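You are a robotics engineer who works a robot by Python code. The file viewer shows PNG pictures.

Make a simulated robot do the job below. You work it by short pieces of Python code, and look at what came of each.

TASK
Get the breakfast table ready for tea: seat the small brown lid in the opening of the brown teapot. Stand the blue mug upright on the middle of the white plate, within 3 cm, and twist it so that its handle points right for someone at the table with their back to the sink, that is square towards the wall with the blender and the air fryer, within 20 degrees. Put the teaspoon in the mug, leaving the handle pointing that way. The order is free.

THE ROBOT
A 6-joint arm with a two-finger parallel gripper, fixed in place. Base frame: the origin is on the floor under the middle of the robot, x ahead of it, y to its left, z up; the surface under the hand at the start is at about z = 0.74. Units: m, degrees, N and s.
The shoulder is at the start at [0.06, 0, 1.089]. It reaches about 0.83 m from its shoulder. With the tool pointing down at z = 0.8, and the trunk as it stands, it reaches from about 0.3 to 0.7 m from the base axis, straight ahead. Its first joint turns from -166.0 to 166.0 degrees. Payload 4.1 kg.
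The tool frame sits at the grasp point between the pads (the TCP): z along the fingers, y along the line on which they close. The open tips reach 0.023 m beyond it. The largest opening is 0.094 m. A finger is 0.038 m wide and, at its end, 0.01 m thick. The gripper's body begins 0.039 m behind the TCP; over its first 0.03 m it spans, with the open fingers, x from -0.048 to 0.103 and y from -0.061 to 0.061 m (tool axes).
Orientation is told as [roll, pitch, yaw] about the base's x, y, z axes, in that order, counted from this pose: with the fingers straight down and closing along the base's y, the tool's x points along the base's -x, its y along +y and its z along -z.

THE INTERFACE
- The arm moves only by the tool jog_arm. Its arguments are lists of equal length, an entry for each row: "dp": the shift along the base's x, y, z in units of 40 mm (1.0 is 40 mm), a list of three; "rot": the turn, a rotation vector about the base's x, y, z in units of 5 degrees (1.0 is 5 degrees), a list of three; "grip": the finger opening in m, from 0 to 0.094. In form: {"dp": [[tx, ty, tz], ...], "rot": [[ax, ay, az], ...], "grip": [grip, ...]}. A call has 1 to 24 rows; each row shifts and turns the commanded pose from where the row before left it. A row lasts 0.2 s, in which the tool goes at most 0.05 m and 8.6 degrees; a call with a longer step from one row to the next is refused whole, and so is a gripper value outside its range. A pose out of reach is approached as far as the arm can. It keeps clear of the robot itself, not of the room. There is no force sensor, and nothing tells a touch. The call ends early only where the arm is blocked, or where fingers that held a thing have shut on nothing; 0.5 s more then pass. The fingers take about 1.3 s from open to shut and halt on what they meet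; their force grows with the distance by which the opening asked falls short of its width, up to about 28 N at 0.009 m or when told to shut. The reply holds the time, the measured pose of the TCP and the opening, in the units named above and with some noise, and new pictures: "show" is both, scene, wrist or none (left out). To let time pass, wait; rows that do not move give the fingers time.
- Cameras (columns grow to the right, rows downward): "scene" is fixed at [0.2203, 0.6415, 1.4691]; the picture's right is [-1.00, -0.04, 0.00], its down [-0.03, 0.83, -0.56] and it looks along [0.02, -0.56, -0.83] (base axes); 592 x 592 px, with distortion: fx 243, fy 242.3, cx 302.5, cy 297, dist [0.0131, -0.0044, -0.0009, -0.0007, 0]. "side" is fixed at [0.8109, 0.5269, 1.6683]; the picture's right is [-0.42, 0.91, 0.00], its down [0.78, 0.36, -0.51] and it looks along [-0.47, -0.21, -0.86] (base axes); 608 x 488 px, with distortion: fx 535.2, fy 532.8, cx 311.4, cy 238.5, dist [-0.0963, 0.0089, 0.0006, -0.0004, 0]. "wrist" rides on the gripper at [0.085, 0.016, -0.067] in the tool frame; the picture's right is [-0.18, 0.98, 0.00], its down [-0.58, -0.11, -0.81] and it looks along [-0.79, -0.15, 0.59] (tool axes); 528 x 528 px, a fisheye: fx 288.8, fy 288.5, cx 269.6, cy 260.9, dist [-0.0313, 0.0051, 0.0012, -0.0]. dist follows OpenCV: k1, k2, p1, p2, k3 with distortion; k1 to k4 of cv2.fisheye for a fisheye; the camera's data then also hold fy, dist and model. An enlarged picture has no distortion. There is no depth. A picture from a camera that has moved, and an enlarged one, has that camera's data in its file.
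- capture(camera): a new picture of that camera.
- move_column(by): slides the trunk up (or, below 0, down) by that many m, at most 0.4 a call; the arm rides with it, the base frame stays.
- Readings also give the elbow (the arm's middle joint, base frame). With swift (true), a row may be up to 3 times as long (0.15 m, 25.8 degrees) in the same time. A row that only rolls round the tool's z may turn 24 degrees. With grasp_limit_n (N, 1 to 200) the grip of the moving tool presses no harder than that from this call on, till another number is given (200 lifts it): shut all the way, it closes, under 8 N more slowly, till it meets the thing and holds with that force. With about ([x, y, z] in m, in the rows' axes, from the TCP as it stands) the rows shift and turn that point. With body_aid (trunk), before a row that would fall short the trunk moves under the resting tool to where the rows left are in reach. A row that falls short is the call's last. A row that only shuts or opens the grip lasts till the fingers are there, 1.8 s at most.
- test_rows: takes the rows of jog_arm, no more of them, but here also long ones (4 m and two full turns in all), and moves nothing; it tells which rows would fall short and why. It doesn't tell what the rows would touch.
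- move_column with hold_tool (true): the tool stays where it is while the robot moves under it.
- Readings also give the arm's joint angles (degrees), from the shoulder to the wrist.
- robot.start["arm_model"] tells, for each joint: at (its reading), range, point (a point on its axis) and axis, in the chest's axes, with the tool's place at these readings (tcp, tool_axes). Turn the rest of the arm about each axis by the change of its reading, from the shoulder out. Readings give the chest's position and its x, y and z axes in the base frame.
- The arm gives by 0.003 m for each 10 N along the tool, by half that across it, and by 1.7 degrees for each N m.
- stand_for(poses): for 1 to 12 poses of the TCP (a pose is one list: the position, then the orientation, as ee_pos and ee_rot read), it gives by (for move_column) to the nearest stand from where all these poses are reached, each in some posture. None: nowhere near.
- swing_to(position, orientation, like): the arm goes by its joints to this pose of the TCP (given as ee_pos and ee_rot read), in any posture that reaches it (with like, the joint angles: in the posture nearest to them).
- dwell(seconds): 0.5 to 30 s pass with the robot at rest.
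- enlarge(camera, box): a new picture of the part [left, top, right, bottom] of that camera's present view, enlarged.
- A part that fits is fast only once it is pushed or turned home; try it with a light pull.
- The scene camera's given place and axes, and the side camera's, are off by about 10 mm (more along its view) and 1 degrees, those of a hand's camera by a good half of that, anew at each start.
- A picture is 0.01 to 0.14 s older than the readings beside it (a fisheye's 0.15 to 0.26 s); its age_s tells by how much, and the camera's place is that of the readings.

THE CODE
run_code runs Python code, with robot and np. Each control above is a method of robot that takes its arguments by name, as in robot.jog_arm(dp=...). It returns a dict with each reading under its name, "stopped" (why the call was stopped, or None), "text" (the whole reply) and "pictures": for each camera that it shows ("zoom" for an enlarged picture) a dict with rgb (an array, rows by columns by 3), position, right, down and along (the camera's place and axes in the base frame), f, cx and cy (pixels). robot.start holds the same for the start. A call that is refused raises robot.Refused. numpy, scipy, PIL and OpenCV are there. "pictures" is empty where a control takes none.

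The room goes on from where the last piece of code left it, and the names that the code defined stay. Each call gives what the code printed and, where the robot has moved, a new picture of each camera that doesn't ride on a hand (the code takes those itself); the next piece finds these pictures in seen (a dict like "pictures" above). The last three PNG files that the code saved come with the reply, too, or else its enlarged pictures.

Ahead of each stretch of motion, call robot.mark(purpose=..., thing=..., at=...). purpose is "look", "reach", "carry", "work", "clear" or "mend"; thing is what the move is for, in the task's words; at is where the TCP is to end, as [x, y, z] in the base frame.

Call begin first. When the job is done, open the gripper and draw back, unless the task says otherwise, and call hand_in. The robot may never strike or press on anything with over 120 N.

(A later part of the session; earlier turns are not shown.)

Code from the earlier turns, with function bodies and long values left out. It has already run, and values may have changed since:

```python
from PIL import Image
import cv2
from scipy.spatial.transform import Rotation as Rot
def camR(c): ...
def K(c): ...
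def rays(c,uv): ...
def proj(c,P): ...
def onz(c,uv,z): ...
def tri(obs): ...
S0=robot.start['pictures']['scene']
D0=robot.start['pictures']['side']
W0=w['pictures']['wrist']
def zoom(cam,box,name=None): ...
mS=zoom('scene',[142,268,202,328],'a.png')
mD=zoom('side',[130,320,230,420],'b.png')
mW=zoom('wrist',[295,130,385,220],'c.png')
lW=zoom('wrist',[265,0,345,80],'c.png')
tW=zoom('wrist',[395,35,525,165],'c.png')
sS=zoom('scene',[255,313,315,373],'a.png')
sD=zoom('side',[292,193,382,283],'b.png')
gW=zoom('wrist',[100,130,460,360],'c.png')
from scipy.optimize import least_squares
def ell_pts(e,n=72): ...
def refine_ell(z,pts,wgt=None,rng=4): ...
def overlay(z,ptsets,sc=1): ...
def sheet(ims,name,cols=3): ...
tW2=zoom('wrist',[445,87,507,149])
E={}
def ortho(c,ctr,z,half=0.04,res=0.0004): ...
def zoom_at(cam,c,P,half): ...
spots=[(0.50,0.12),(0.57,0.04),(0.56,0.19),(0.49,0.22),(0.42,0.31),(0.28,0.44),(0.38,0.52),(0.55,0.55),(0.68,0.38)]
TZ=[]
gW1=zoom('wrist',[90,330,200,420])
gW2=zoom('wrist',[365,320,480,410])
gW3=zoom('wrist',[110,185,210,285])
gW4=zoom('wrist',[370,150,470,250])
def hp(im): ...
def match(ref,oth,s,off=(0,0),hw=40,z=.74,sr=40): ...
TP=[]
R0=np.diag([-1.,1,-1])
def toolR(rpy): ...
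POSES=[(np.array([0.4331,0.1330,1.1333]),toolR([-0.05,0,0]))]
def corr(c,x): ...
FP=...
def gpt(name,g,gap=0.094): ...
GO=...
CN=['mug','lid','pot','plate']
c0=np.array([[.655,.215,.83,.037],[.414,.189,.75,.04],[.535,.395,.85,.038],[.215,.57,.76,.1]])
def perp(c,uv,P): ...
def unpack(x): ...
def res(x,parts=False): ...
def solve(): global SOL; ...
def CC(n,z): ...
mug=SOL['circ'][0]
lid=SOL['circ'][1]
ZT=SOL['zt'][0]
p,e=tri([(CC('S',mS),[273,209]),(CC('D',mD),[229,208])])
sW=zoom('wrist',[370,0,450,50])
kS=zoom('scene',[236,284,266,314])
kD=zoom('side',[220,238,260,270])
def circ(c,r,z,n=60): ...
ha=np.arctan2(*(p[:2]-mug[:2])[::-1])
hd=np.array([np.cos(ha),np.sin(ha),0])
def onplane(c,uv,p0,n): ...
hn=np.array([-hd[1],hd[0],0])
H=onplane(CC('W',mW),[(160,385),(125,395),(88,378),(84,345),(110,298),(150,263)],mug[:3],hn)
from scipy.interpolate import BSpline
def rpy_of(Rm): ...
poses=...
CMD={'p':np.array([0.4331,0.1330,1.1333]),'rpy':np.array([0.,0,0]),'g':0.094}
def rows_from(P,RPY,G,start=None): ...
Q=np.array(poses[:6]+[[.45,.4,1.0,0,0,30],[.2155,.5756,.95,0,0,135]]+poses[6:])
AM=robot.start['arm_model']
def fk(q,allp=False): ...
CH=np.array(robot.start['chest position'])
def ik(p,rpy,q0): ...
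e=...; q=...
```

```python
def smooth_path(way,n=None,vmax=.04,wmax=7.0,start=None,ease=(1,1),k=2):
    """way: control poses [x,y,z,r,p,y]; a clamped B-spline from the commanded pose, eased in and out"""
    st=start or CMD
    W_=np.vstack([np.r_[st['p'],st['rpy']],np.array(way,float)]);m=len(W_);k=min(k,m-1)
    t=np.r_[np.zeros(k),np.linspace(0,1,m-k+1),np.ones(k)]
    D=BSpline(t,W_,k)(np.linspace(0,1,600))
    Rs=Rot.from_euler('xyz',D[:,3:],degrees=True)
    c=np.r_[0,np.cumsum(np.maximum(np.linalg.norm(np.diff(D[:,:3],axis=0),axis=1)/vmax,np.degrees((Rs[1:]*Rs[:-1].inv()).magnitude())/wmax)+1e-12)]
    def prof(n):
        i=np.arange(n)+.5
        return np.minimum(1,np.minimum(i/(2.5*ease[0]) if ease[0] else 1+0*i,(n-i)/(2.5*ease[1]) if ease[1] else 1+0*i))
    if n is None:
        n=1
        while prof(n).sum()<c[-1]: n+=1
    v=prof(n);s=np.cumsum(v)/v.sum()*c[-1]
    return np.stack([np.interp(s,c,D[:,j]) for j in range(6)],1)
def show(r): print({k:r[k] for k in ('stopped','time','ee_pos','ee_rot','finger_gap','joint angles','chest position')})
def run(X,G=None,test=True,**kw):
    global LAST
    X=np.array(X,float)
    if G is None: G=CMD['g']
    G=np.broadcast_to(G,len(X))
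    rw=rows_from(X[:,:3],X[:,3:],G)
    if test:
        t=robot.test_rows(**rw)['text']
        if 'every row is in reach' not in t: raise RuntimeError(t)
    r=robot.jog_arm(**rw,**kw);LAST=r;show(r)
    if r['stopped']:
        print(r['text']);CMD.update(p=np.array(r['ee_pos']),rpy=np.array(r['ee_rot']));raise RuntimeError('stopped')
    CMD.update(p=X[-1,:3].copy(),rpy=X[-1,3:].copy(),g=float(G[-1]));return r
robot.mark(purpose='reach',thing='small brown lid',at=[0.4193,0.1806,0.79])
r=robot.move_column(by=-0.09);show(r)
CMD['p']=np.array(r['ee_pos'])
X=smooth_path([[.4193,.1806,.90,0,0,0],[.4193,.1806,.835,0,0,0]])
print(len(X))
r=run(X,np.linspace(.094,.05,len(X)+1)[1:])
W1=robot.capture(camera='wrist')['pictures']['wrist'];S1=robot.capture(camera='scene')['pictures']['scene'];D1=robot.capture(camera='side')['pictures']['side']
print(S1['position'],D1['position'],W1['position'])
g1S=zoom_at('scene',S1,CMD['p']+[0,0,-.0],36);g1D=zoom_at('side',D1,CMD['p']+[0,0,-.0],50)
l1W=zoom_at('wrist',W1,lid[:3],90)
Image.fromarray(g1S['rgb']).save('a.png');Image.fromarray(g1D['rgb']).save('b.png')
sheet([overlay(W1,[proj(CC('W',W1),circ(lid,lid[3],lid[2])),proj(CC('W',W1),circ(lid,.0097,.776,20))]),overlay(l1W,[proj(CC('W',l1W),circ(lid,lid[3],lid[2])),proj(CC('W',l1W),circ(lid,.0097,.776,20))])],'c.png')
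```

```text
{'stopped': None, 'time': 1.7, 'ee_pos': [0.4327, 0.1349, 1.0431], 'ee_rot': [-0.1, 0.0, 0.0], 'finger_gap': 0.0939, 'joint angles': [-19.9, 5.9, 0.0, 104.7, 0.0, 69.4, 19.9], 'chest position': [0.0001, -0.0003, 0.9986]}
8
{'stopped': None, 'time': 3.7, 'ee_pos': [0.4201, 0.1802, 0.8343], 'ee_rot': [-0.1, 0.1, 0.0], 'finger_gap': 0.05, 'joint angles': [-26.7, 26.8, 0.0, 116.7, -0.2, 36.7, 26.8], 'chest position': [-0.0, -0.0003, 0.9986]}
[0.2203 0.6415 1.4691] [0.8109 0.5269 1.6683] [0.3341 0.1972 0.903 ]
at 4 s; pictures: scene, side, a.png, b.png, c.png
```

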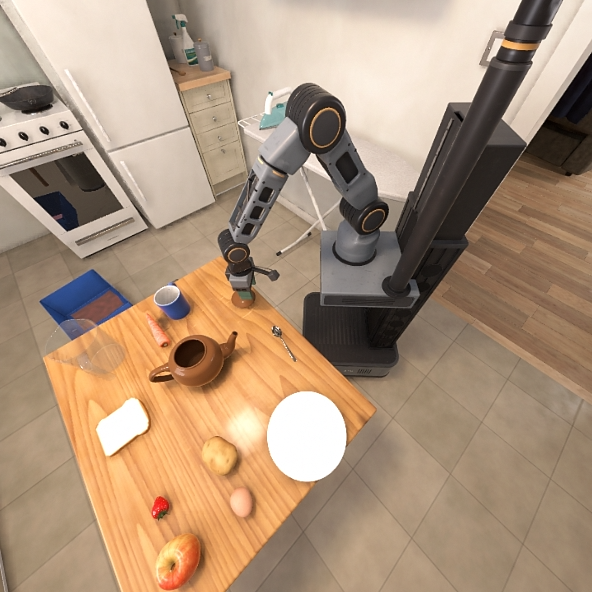

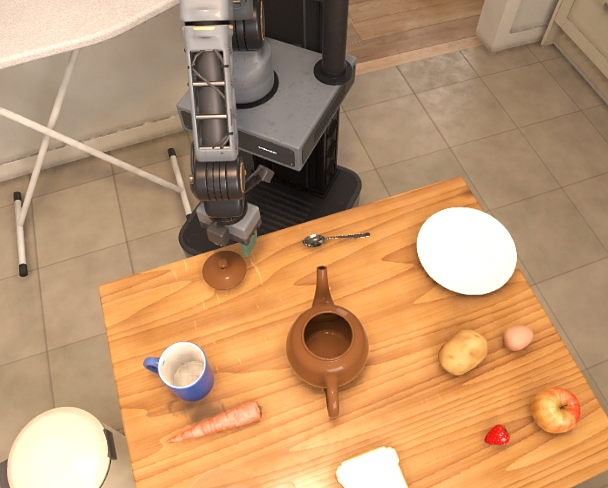

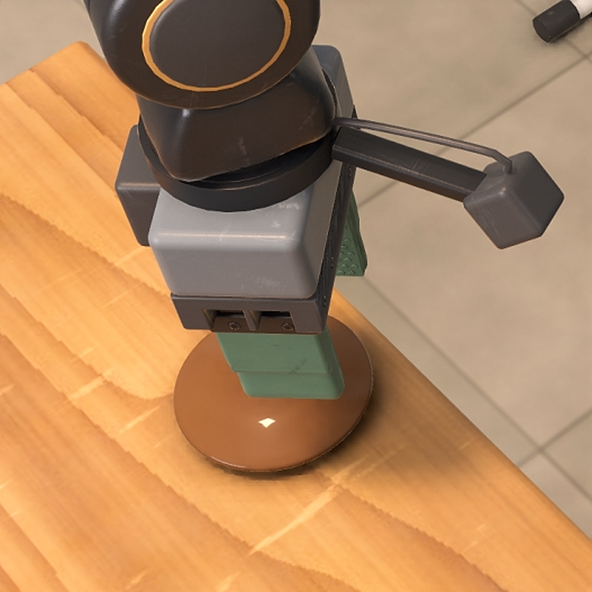

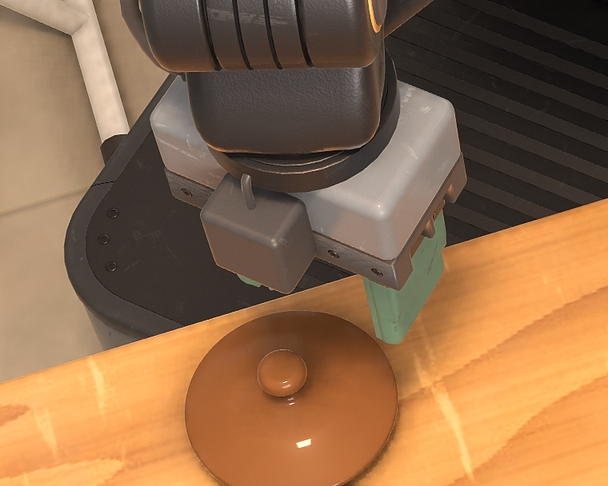

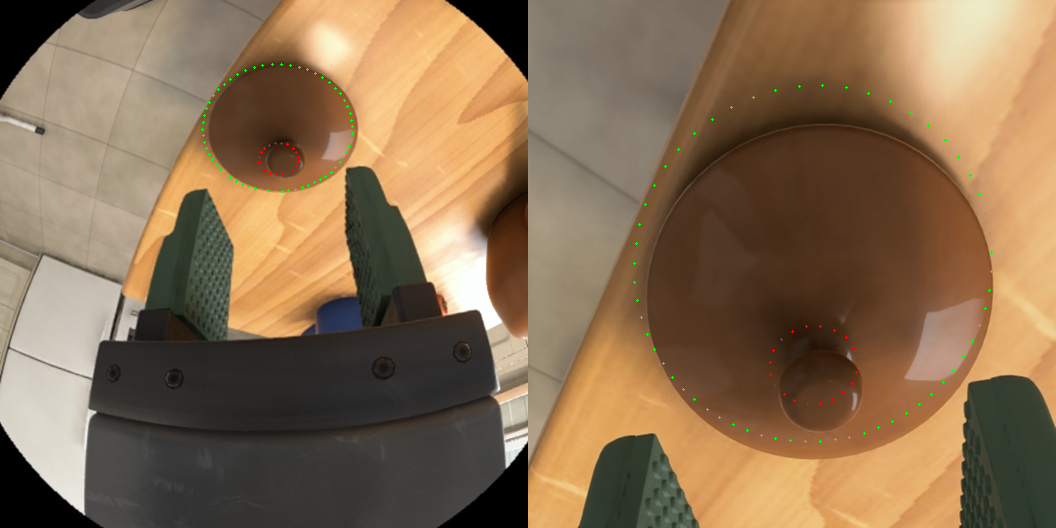

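```python
for z in (W1,l1W): print({a:b for a,b in z.items() if a!='rgb'})
CH=np.array([0,-.0003,.9986]);print(fk(LAST['joint angles'])[0],CMD)
for i in range(3):
    c=robot.capture(camera='wrist');print(c.keys());z=c['pictures']['wrist'];print(z['position'],z['along'],z['age_s'])
W1b=z
l1Wb=zoom_at('wrist',W1,lid[:3],90);print({a:b for a,b in l1Wb.items() if a!='rgb'})
sheet([overlay(z,[proj(CC('W',z),circ(lid,lid[3],lid[2])),proj(CC('W',z),circ(lid,.0097,.776,20))]) for z in (W1b,l1Wb)],'c.png')
```

```text
{'position': array([0.3341, 0.1972, 0.903 ]), 'right': array([ 0.1831,  0.9831, -0.0034]), 'down': array([ 0.5838, -0.106 ,  0.8049]), 'along': array([ 0.7909, -0.1494, -0.5934]), 'f': 288.8, 'cx': 269.6, 'cy': 260.9, 'fy': 288.5, 'dist': array([-0.0313,  0.0051,  0.0012, -0.    ]), 'model': 'fisheye', 'age_s': 0.229}
{'position': array([0.3342, 0.1973, 0.903 ]), 'right': array([ 0.1831,  0.9831, -0.0032]), 'down': array([ 0.5837, -0.1061,  0.805 ]), 'along': array([ 0.7911, -0.1493, -0.5933]), 'f': 615.5, 'cx': 265.6, 'cy': 594.1, 'age_s': 0.246}
[0.4193 0.1798 0.8347] {'p': array([0.4193, 0.1806, 0.835 ]), 'rpy': array([0., 0., 0.]), 'g': 0.05}
dict_keys(['stopped', 'text', 'taken', 'pictures'])
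[0.3341 0.1972 0.903 ] [ 0.7911 -0.1492 -0.5932] 0.232
dict_keys(['stopped', 'text', 'taken', 'pictures'])
[0.3341 0.1972 0.903 ] [ 0.7911 -0.1492 -0.5932] 0.232
dict_keys(['stopped', 'text', 'taken', 'pictures'])
[0.3341 0.1972 0.903 ] [ 0.7911 -0.1492 -0.5932] 0.232
{'position': array([0.3341, 0.1972, 0.903 ]), 'right': array([ 0.1831,  0.9831, -0.0031]), 'down': array([ 0.5836, -0.1061,  0.8051]), 'along': array([ 0.7911, -0.1492, -0.5932]), 'f': 615.5, 'cx': 265.6, 'cy': 594.1, 'age_s': 0.232}
at 4 s; pictures: c.png
```

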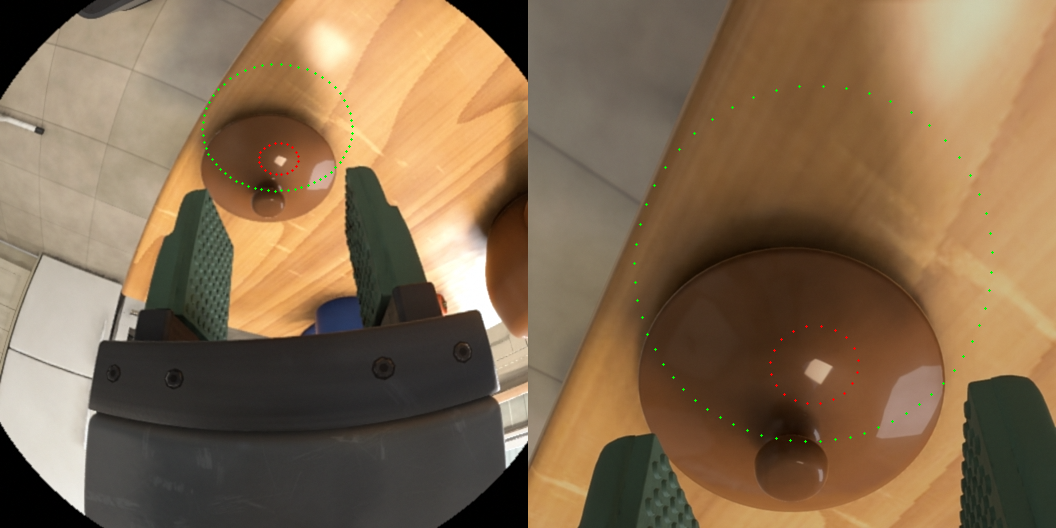

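```python
S2=robot.capture(camera='scene')['pictures']['scene'];D2=robot.capture(camera='side')['pictures']['side'];W2=robot.capture(camera='wrist')['pictures']['wrist']
pk=onz(CC('W',W2),[268,203],.776)[0];print(pk)
l2W=zoom_at('wrist',W2,[*pk[:2],.755],85);l2D=zoom_at('side',D2,[*pk[:2],.755],40);l2S=zoom_at('scene',S2,[*pk[:2],.755],25)
sheet([Image.fromarray(z['rgb']) for z in (l2S,l2D,l2W)],'a.png')
df=lambda a,b:Image.fromarray(np.clip(np.abs(a['rgb'].astype(int)-b['rgb'])*3,0,255).astype(np.uint8))
sheet([df(S2,S0),df(D2,D0),df(W2,W1b)],'b.png')
```

```text
[0.4475 0.1697 0.776 ]
at 4 s; pictures: a.png, b.png
```

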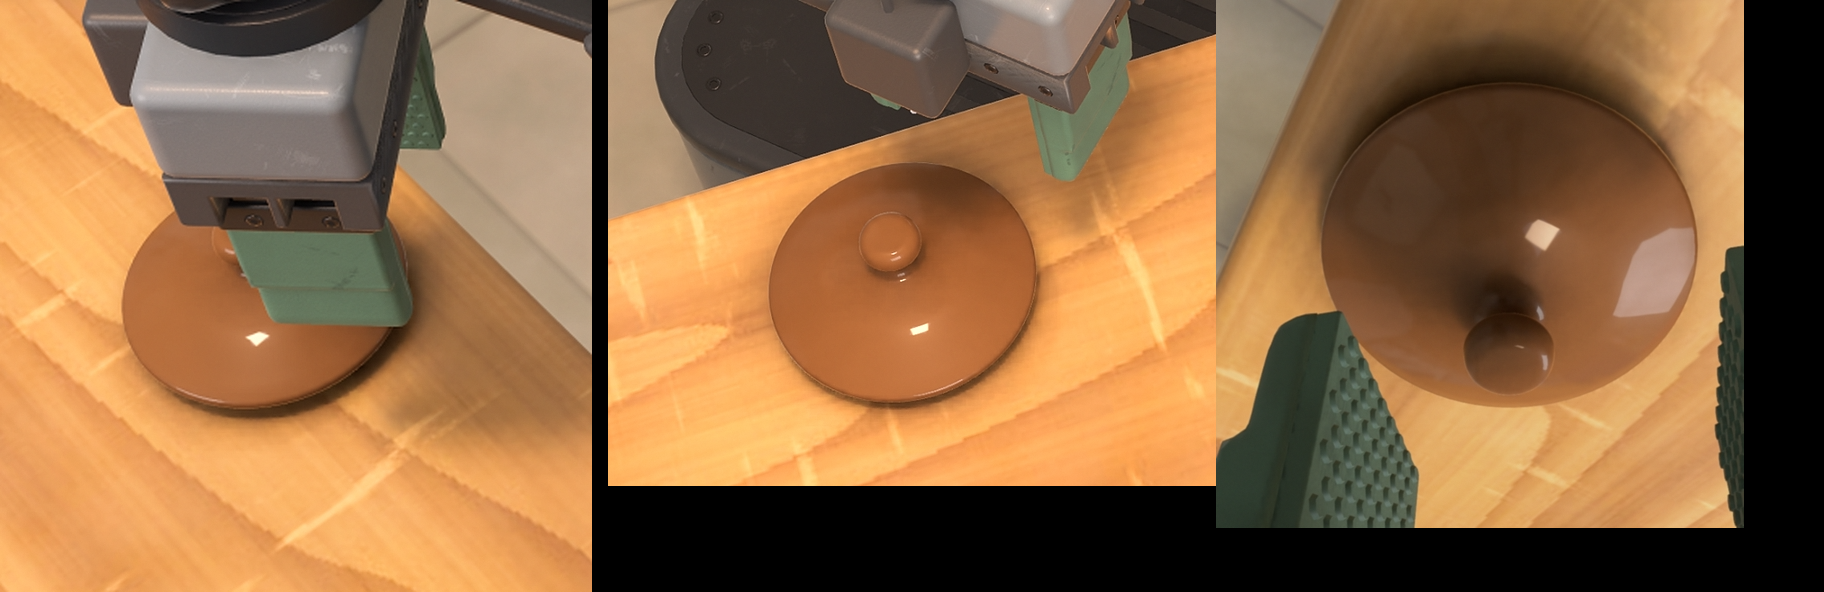

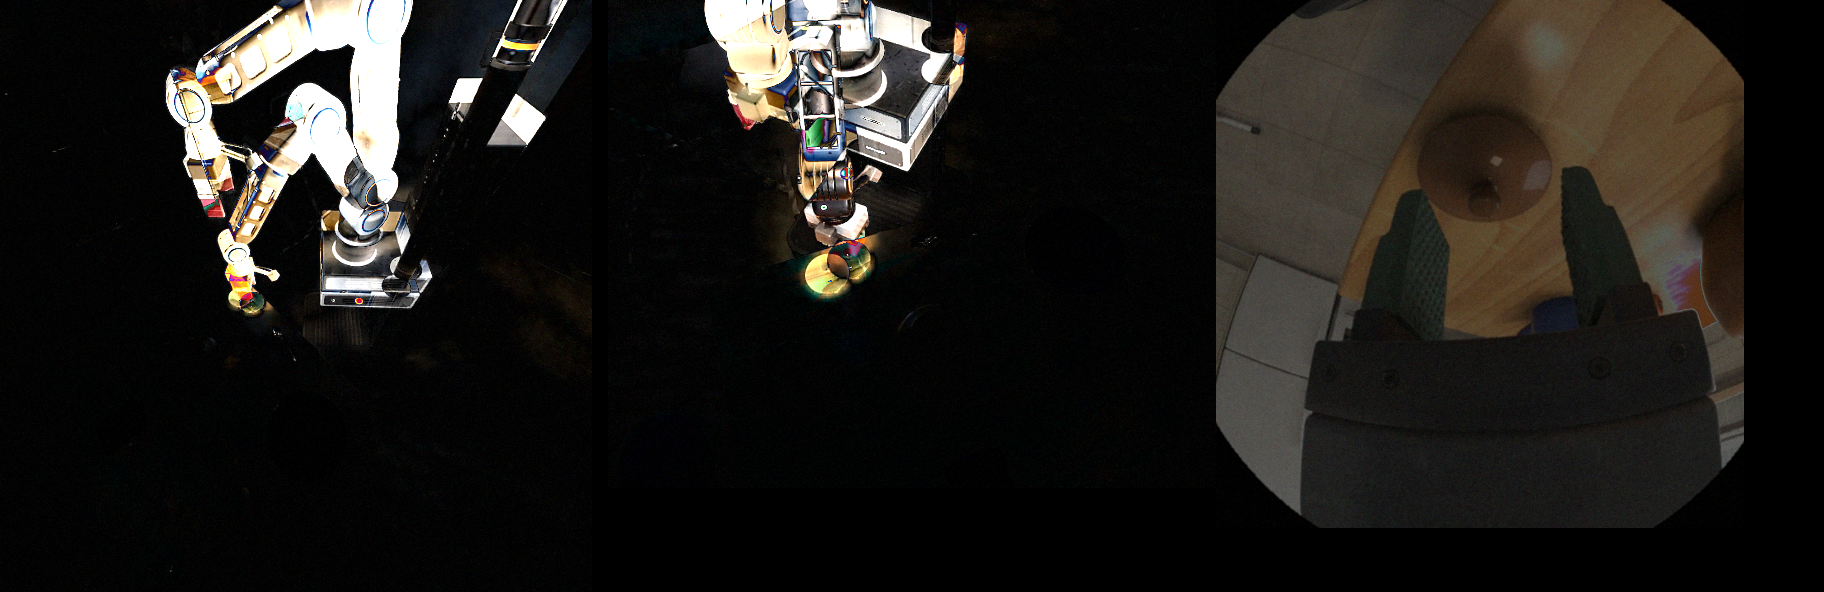

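```python
MP=np.array([.085,.016,-.067])
MR=Rot.from_matrix([R0.T@camR(W0),R0.T@camR(W1b)]).mean().as_matrix()
def est_pose(r,usecmd=False):
    global CH
    CH=np.array([0,0,r['chest position'][2]])
    p,Rm=fk(r['joint angles'])
    return (p*.5+np.array(r['ee_pos'])*.5,Rot.from_matrix([Rm,toolR(r['ee_rot'])]).mean().as_matrix())
def setcam(z,pose):
    z['position']=pose[0]+pose[1]@MP; z['right'],z['down'],z['along']=(pose[1]@MR).T; return z
POSES[0]=(np.array([.4327,.1337,1.1332]),toolR([-.03,0,0]))
POSES.append((np.array([.4194,.1801,.8350]),est_pose(LAST)[1]));print(rpy_of(POSES[1][1]))
for z in [W0,mW,lW,tW,tW2,gW,gW1,gW2,gW3,gW4]+[d['W'] for d in TZ if 'W' in d]: setcam(z,POSES[0])
for z in (W2,l2W): setcam(z,POSES[1])
GO+=[(1,'S',l2S,('f',-1,1),(254,219.5),.05),(1,'S',l2S,('f',1,1),(330.5,222),.05),(1,'S',l2S,('tip',1,-1),(441,149),.05),
     (1,'D',l2D,('in',-1,1),(991-608,67.5),.05),(1,'D',l2D,('out',-1,1),(1045-608,90.5),.05),(1,'D',g1D,('out',-1,-1),(187,192),.05)]
FP.append([('D',l2D,[890.5-608,242]),('W',l2W,[1509-1216,353.5])])
fe=lambda pts:(cv2.fitEllipse(np.array(pts,np.float32)),0)
E['lid2']=[('W',l2W,refine_ell(l2W,[(106,245),(160,133),(295,82),(425,130),(481,247),(430,358),(295,407),(180,373)],rng=3)),
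 ('D',l2D,fe([(161,287),(200,203),(303,163),(390,194),(428,270),(388,363),(286,402),(196,368)]))]
CN.append('lid2');c0=np.vstack([c0,[.4475,.17,.75,.043]])
# table grain from this close wrist view
for k,off in ((0,(0,0)),(2,(10,-20)),(4,(-30,10))):
    z=setcam(zoom_at('wrist',CC('W',W2),[*spots[k],.741],50),POSES[1])
    a,b,sc,d=match(CC('D',TZ[k]['D']),CC('W',z),spots[k],off,z=.741);print(k,sc,d)
    if sc>.7: TP.append([('D',TZ[k]['D'],a),('W',z,b)])
solve()
lid2=SOL['circ'][4]
sheet([overlay(z,[proj(CC(n,z),circ(lid2,lid2[3],lid2[2])),proj(CC(n,z),circ(lid2,.0097,SOL['fp'][2][2],20))]) for n,z in (('S',l2S),('D',l2D),('W',l2W))],'a.png')
```

```text
[-0.1453  0.1125  0.0302]
0 0.28847337 (np.int64(-3), np.int64(-9))
2 0.9709185 (np.int64(-2), np.int64(6))
4 0.9786238 (np.int64(1), np.int64(3))
cam [[ 0.0035  0.0053  0.0012  0.0022 -0.0053  0.0073]
 [-0.0052 -0.0044 -0.005  -0.0052 -0.0039 -0.0069]
 [-0.0057 -0.0022  0.0085 -0.0055  0.0013  0.007 ]] 
 sd [[0.0015 0.0016 0.001  0.0018 0.002  0.002 ]
 [0.0017 0.0018 0.0016 0.0019 0.0018 0.0022]
 [0.0003 0.0005 0.0007 0.0014 0.0023 0.0017]]
g [ 0.026   0.0216 -0.0481  0.0391 -0.048   0.01    0.0627 -0.033   0.0187
  0.0473  0.023 ] 
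 sd [0.0003 0.0003 0.0007 0.0003 0.0007 0.0002 0.0006 0.0008 0.0002 0.0003
 0.0005]
circ [[0.6673 0.2231 0.8352 0.0383]
 [0.4194 0.1833 0.7474 0.0431]
 [0.5271 0.4178 0.8555 0.039 ]
 [0.2145 0.581  0.7598 0.0997]
 [0.4573 0.1629 0.736  0.0461]] 
 sd [[0.0006 0.0007 0.0009 0.0002]
 [0.0004 0.0005 0.0011 0.0002]
 [0.0007 0.0006 0.001  0.0002]
 [0.0011 0.0009 0.0015 0.0003]
 [0.0007 0.0011 0.0011 0.0006]]
zt [0.7391] 
 sd [0.0008]
fp [[0.4194 0.3573 0.8536]
 [0.4192 0.1832 0.7739]
 [0.4595 0.1594 0.7615]] 
 sd [[0.0006 0.0005 0.001 ]
 [0.0005 0.0006 0.0012]
 [0.0007 0.0018 0.0011]]
{'prior': (0.57, 1.42), 'tp': (0.29, 0.67), 'fp': (2.57, 11.31), 'g': (0.39, 1.1), 'c': (1.77, 9.48)}
at 4 s; pictures: a.png
```

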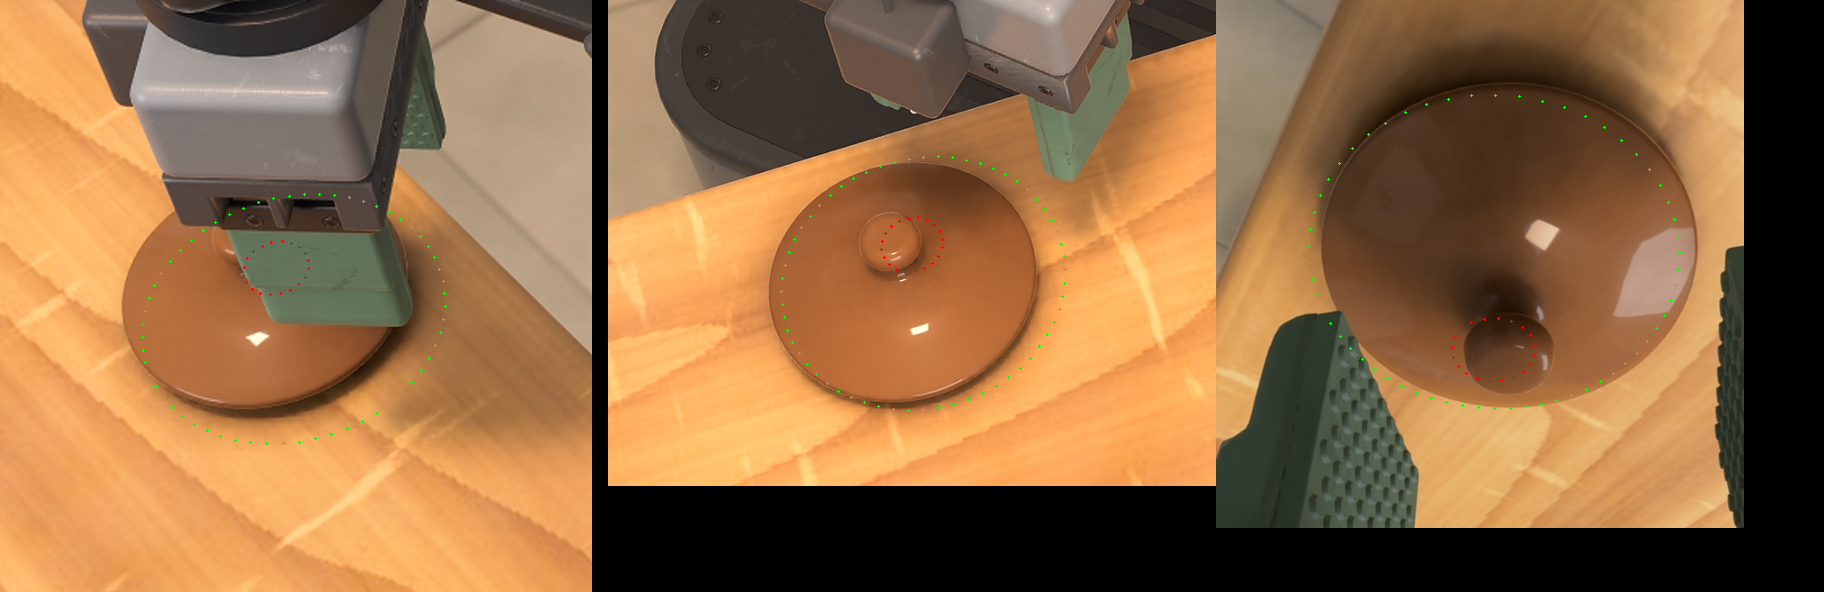

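```python
r=robot.dwell(seconds=0.5);show(r);print(est_pose(r)[0])
pk=onz(CC('D',l2D),[890.5-608,242],.774)[0];print('side knob before',pk)
W2=setcam(robot.capture(camera='wrist')['pictures']['wrist'],POSES[1])
l3W=setcam(zoom_at('wrist',CC('W',W2),[*pk[:2],.755],80),POSES[1]);l3D=zoom_at('side',D2,[*pk[:2],.755],40);l3S=zoom_at('scene',S2,[*pk[:2],.755],25)
sheet([overlay(z,[proj(CC(n,z),circ(pk,.043,.7478)),proj(CC(n,z),circ(pk,.0097,.774,20))]) for n,z in (('S',l3S),('D',l3D),('W',l3W))],'a.png')
```

```text
{'stopped': None, 'time': 4.5, 'ee_pos': [0.4203, 0.1802, 0.8346], 'ee_rot': [0.0, 0.1, 0.0], 'finger_gap': 0.05, 'joint angles': [-26.7, 26.7, 0.0, 116.7, -0.1, 36.7, 26.8], 'chest position': [0.0001, -0.0003, 0.9986]}
[0.4199 0.1803 0.835 ]
side knob before [0.4643 0.1611 0.774 ]
at 4 s; pictures: scene, side, a.png
```

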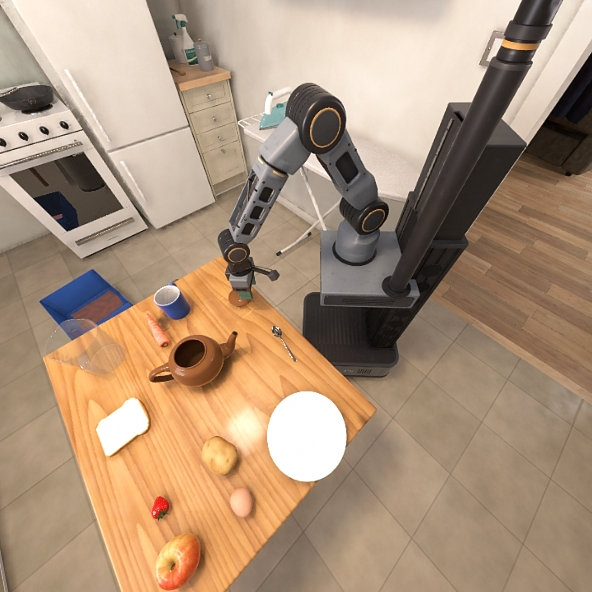

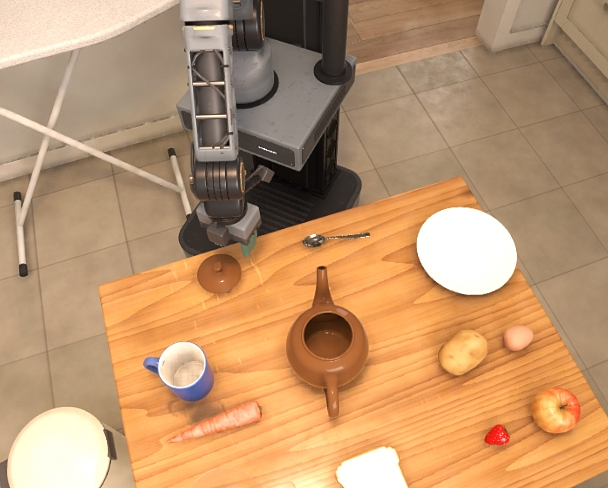

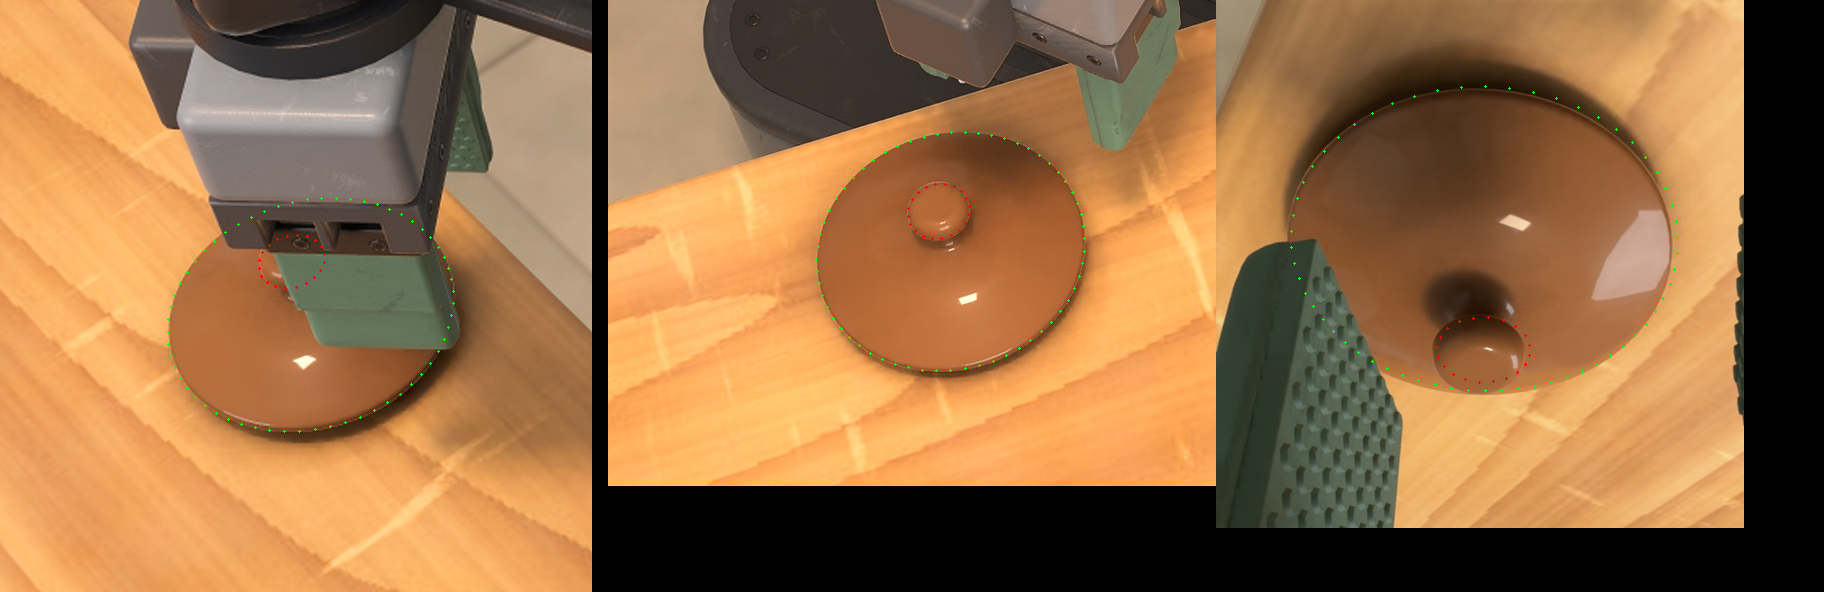

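```python
POSES[1]=(np.array([.4196,.1802,.8350]),toolR([-.08,.08,0.02]))
for z in [W2,l3W]+[o[1][1] for o in TP[-2:]]: setcam(z,POSES[1])
FP[2]=[('D',l3D,[939-608,211.5]),('W',l3W,[1479-1216,353])]
E['lid2']=[('W',l3W,refine_ell(l3W,[(73,225),(125,130),(265,88),(400,138),(456,245),(405,347),(265,394),(175,378)],rng=3)),
 ('D',l2D,fe([(161,287),(200,203),(303,163),(390,194),(428,270),(388,363),(286,402),(196,368)]))]
solve()
mug,lid,pot,plate,lid2=SOL['circ'];ZT=SOL['zt'][0]
sheet([overlay(z,[proj(CC(n,z),circ(lid2,lid2[3],lid2[2])),proj(CC(n,z),circ(lid2,.0097,SOL['fp'][2][2],20)),proj(CC(n,z),circ(lid2,.007,.762,20))]) for n,z in (('S',l3S),('D',l3D),('W',l3W))],'a.png')
```

```text
cam [[ 0.0043  0.0063  0.0017  0.0038 -0.0067  0.008 ]
 [-0.0026 -0.0028 -0.0062 -0.0034 -0.0071 -0.0066]
 [-0.0053 -0.0025  0.008  -0.0078 -0.0001  0.0063]] 
 sd [[0.0015 0.0016 0.001  0.0018 0.0019 0.002 ]
 [0.0017 0.0018 0.0016 0.0018 0.0017 0.0022]
 [0.0003 0.0005 0.0007 0.0014 0.0022 0.0017]]
g [ 0.0262  0.0216 -0.0482  0.0393 -0.0481  0.01    0.0625 -0.033   0.0187
  0.0476  0.0229] 
 sd [0.0003 0.0003 0.0007 0.0003 0.0007 0.0002 0.0006 0.0007 0.0002 0.0003
 0.0005]
circ [[0.6679 0.2228 0.8353 0.0383]
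 [0.4198 0.1827 0.7478 0.0431]
 [0.5274 0.4176 0.8553 0.039 ]
 [0.2149 0.5803 0.7599 0.0997]
 [0.4649 0.1602 0.7482 0.0433]] 
 sd [[0.0006 0.0007 0.0009 0.0002]
 [0.0004 0.0005 0.0011 0.0002]
 [0.0007 0.0006 0.001  0.0002]
 [0.0011 0.0009 0.0015 0.0003]
 [0.0005 0.0005 0.0009 0.0003]]
zt [0.7394] 
 sd [0.0008]
fp [[0.4197 0.357  0.8536]
 [0.4196 0.1827 0.7742]
 [0.4647 0.1603 0.7742]] 
 sd [[0.0006 0.0005 0.001 ]
 [0.0005 0.0006 0.0012]
 [0.0006 0.0005 0.001 ]]
{'prior': (0.6, 1.33), 'tp': (0.19, 0.44), 'fp': (0.18, 0.5), 'g': (0.23, 0.77), 'c': (0.47, 2.31)}
at 4 s; pictures: a.png
```

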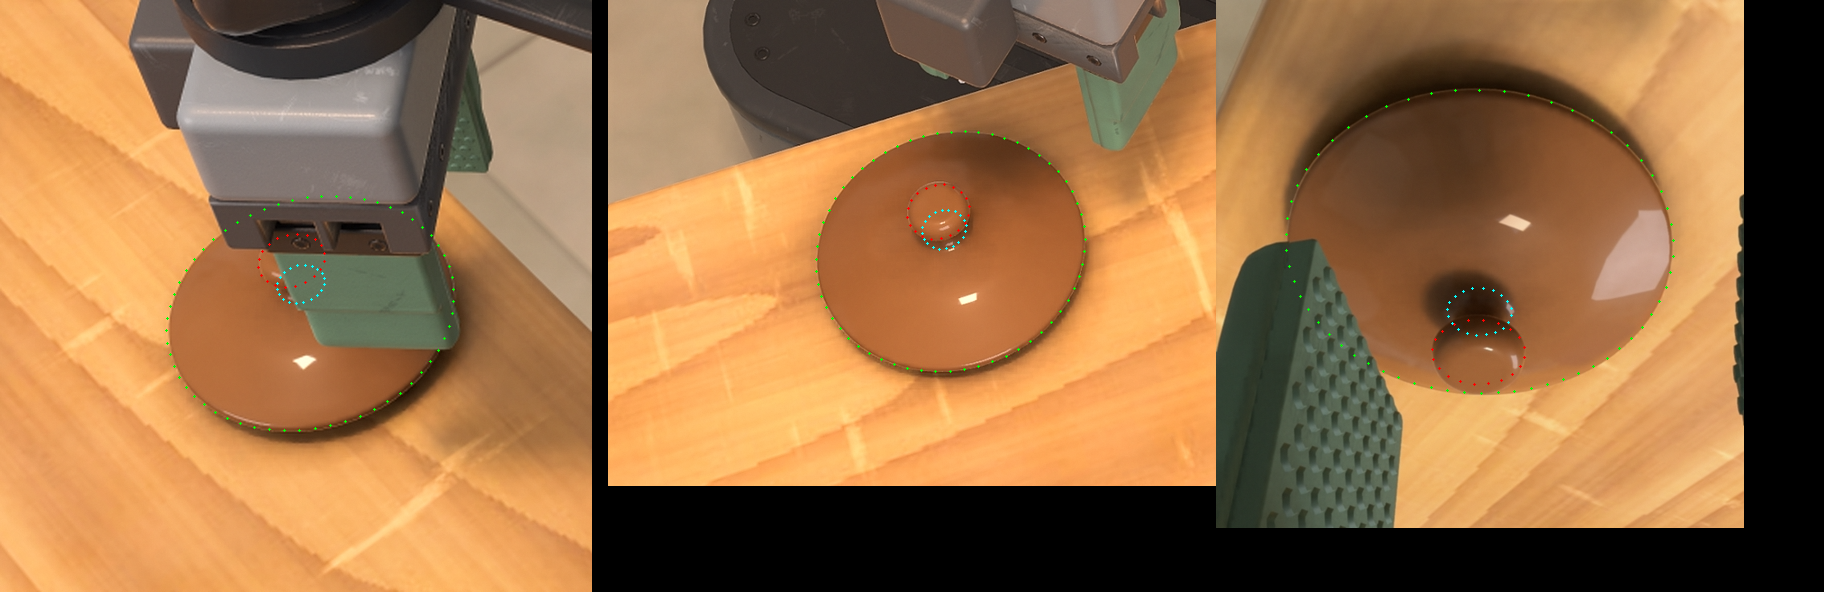

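```python
CMD['p']=POSES[1][0].copy()
robot.mark(purpose='reach',thing='small brown lid',at=[0.4648,0.1602,0.788])
X=smooth_path([[.4648,.1602,.828,0,0,0],[.4648,.1602,.81,0,0,0],[.4648,.1602,.788,0,0,0]],vmax=.022);print(X[:,:3])
r=run(X)
def wristpic(r=None):
    ps=est_pose(r or LAST);z=robot.capture(camera='wrist')['pictures']['wrist'];return CC('W',setcam(z,ps))
def wzoom(Wc,P,half):
    return CC('W',setcam(zoom_at('wrist',Wc,P,half),est_pose(LAST)))
Sc=CC('S',S0);Dc=CC('D',D0)
szoom=lambda P,h:CC('S',zoom_at('scene',Sc,P,h))
dzoom=lambda P,h:CC('D',zoom_at('side',Dc,P,h))
Wc=wristpic()
sheet([overlay(z,[proj(z,circ(lid2,lid2[3],lid2[2])),proj(z,circ(lid2,.0097,.774,20))]) for z in (szoom(lid2[:3],25),dzoom(lid2[:3],40),Wc)],'a.png')
```

```text
[[0.4229 0.1787 0.8345]
 [0.4329 0.1743 0.8327]
 [0.4493 0.167  0.8288]
 [0.4642 0.1604 0.821 ]
 [0.4648 0.1602 0.8027]
 [0.4648 0.1602 0.7917]
 [0.4648 0.1602 0.788 ]]
{'stopped': None, 'time': 6.2, 'ee_pos': [0.4652, 0.1594, 0.7881], 'ee_rot': [0.0, 0.0, 0.0], 'finger_gap': 0.05, 'joint angles': [-21.5, 37.4, 0.0, 109.0, -0.2, 33.8, 21.6], 'chest position': [0.0001, -0.0003, 0.9986]}
at 6 s; pictures: scene, side, a.png
```

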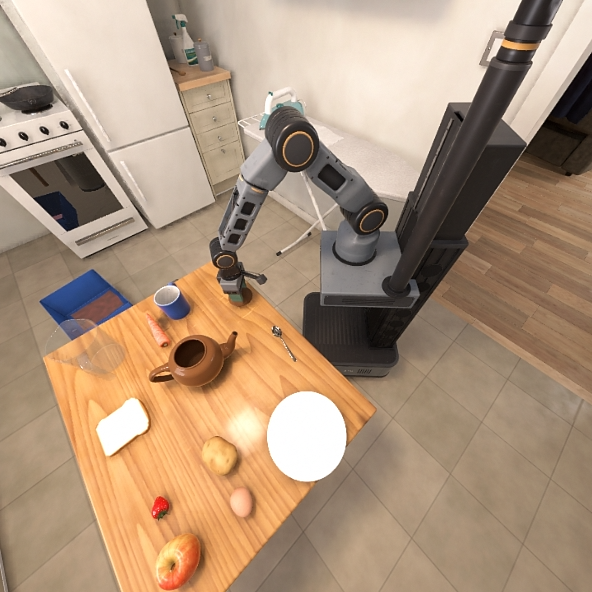

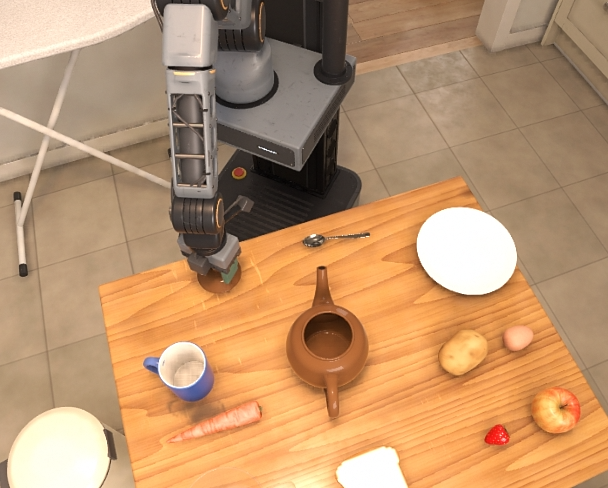

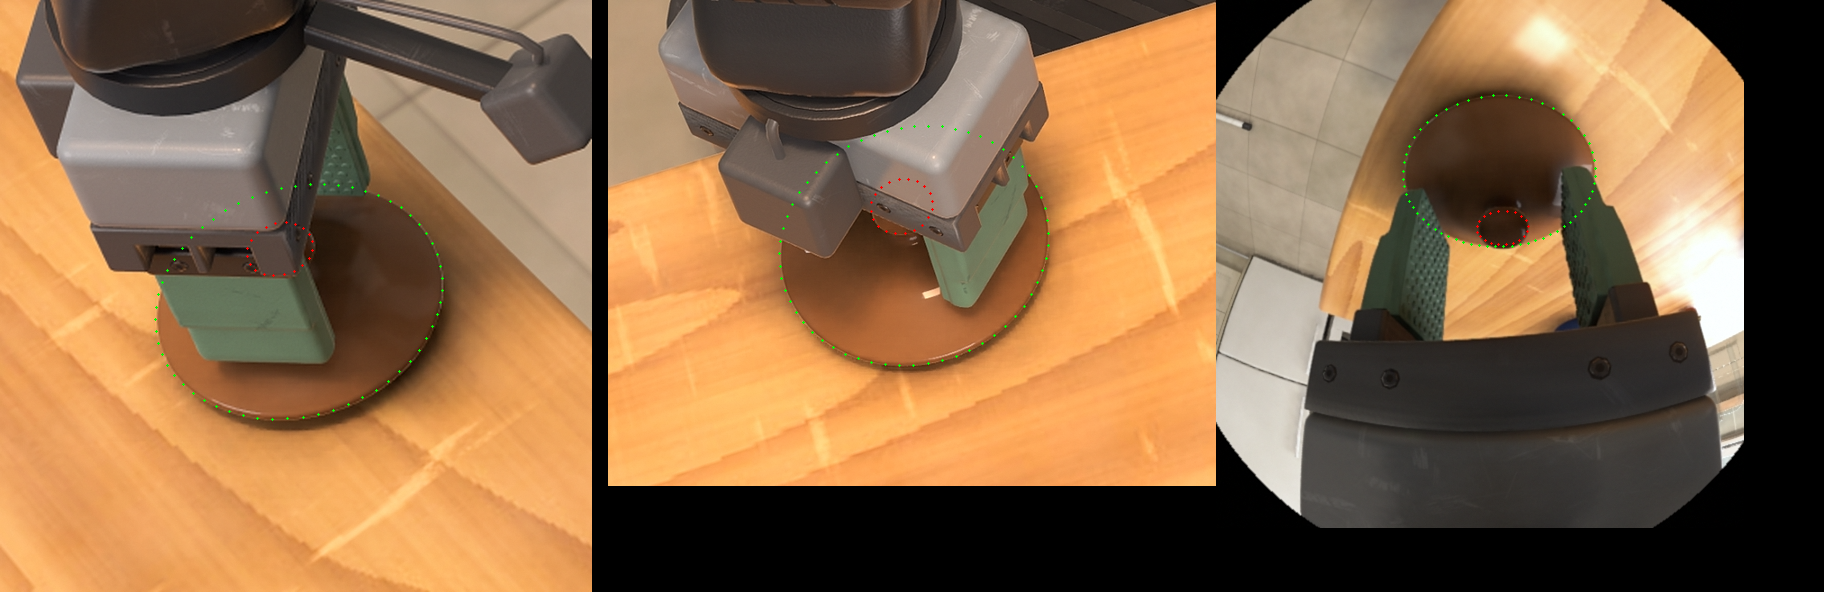

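```python
def grip(g,**kw): return run([np.r_[CMD['p'],CMD['rpy']]],[g],test=False,**kw)
r=grip(0.0,grasp_limit_n=16)
Wg=wristpic();PG=est_pose(r);print(PG[0])
assert 0.014<r['finger_gap']<0.023
robot.mark(purpose='carry',thing='small brown lid',at=[float(pot[0]),float(pot[1]),0.899])
X=smooth_path([[.4648,.1602,.89,0,0,0],[.485,.245,.965,0,0,0],[pot[0],pot[1],.965,0,0,0],[pot[0],pot[1],.92,0,0,0]],vmax=.036);print(X[:,:3])
r=run(X)
Wc=wristpic();ps=est_pose(r);print(ps[0])
lc=ps[0]+[0,0,-.040]
zs=(szoom(pot[:3]+[0,0,.015],28),dzoom(pot[:3]+[0,0,.015],45),wzoom(Wc,pot[:3],110))
sheet([overlay(z,[proj(z,circ(lc,.0432,lc[2])),proj(z,circ(pot,pot[3],pot[2]))]) for z in zs+(Wg,Wc)],'a.png')
```

```text
{'stopped': None, 'time': 8.5, 'ee_pos': [0.465, 0.1592, 0.7878], 'ee_rot': [-0.1, 0.1, 0.0], 'finger_gap': 0.0189, 'joint angles': [-21.5, 37.4, 0.0, 109.0, -0.3, 33.7, 21.7], 'chest position': [0.0001, -0.0003, 0.9986]}
[0.4648 0.1589 0.7875]
[[0.4648 0.1603 0.7949]
 [0.465  0.1611 0.8157]
 [0.466  0.1651 0.8501]
 [0.4681 0.174  0.8835]
 [0.4719 0.1901 0.9138]
 [0.4778 0.2149 0.937 ]
 [0.4852 0.2452 0.9521]
 [0.4931 0.2777 0.9607]
 [0.5013 0.3112 0.9645]
 [0.5095 0.3448 0.9647]
 [0.5177 0.3782 0.9603]
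 [0.5251 0.4079 0.9451]
 [0.5273 0.4171 0.9269]
 [0.5274 0.4176 0.92  ]]
{'stopped': None, 'time': 11.8, 'ee_pos': [0.5266, 0.4166, 0.9202], 'ee_rot': [-0.1, 0.1, 0.0], 'finger_gap': 0.019, 'joint angles': [-41.7, 60.1, 0.0, 40.6, -0.1, 79.5, 41.7], 'chest position': [0.0002, -0.0001, 0.9986]}
[0.527  0.4162 0.9196]
at 12 s; pictures: scene, side, a.png
```

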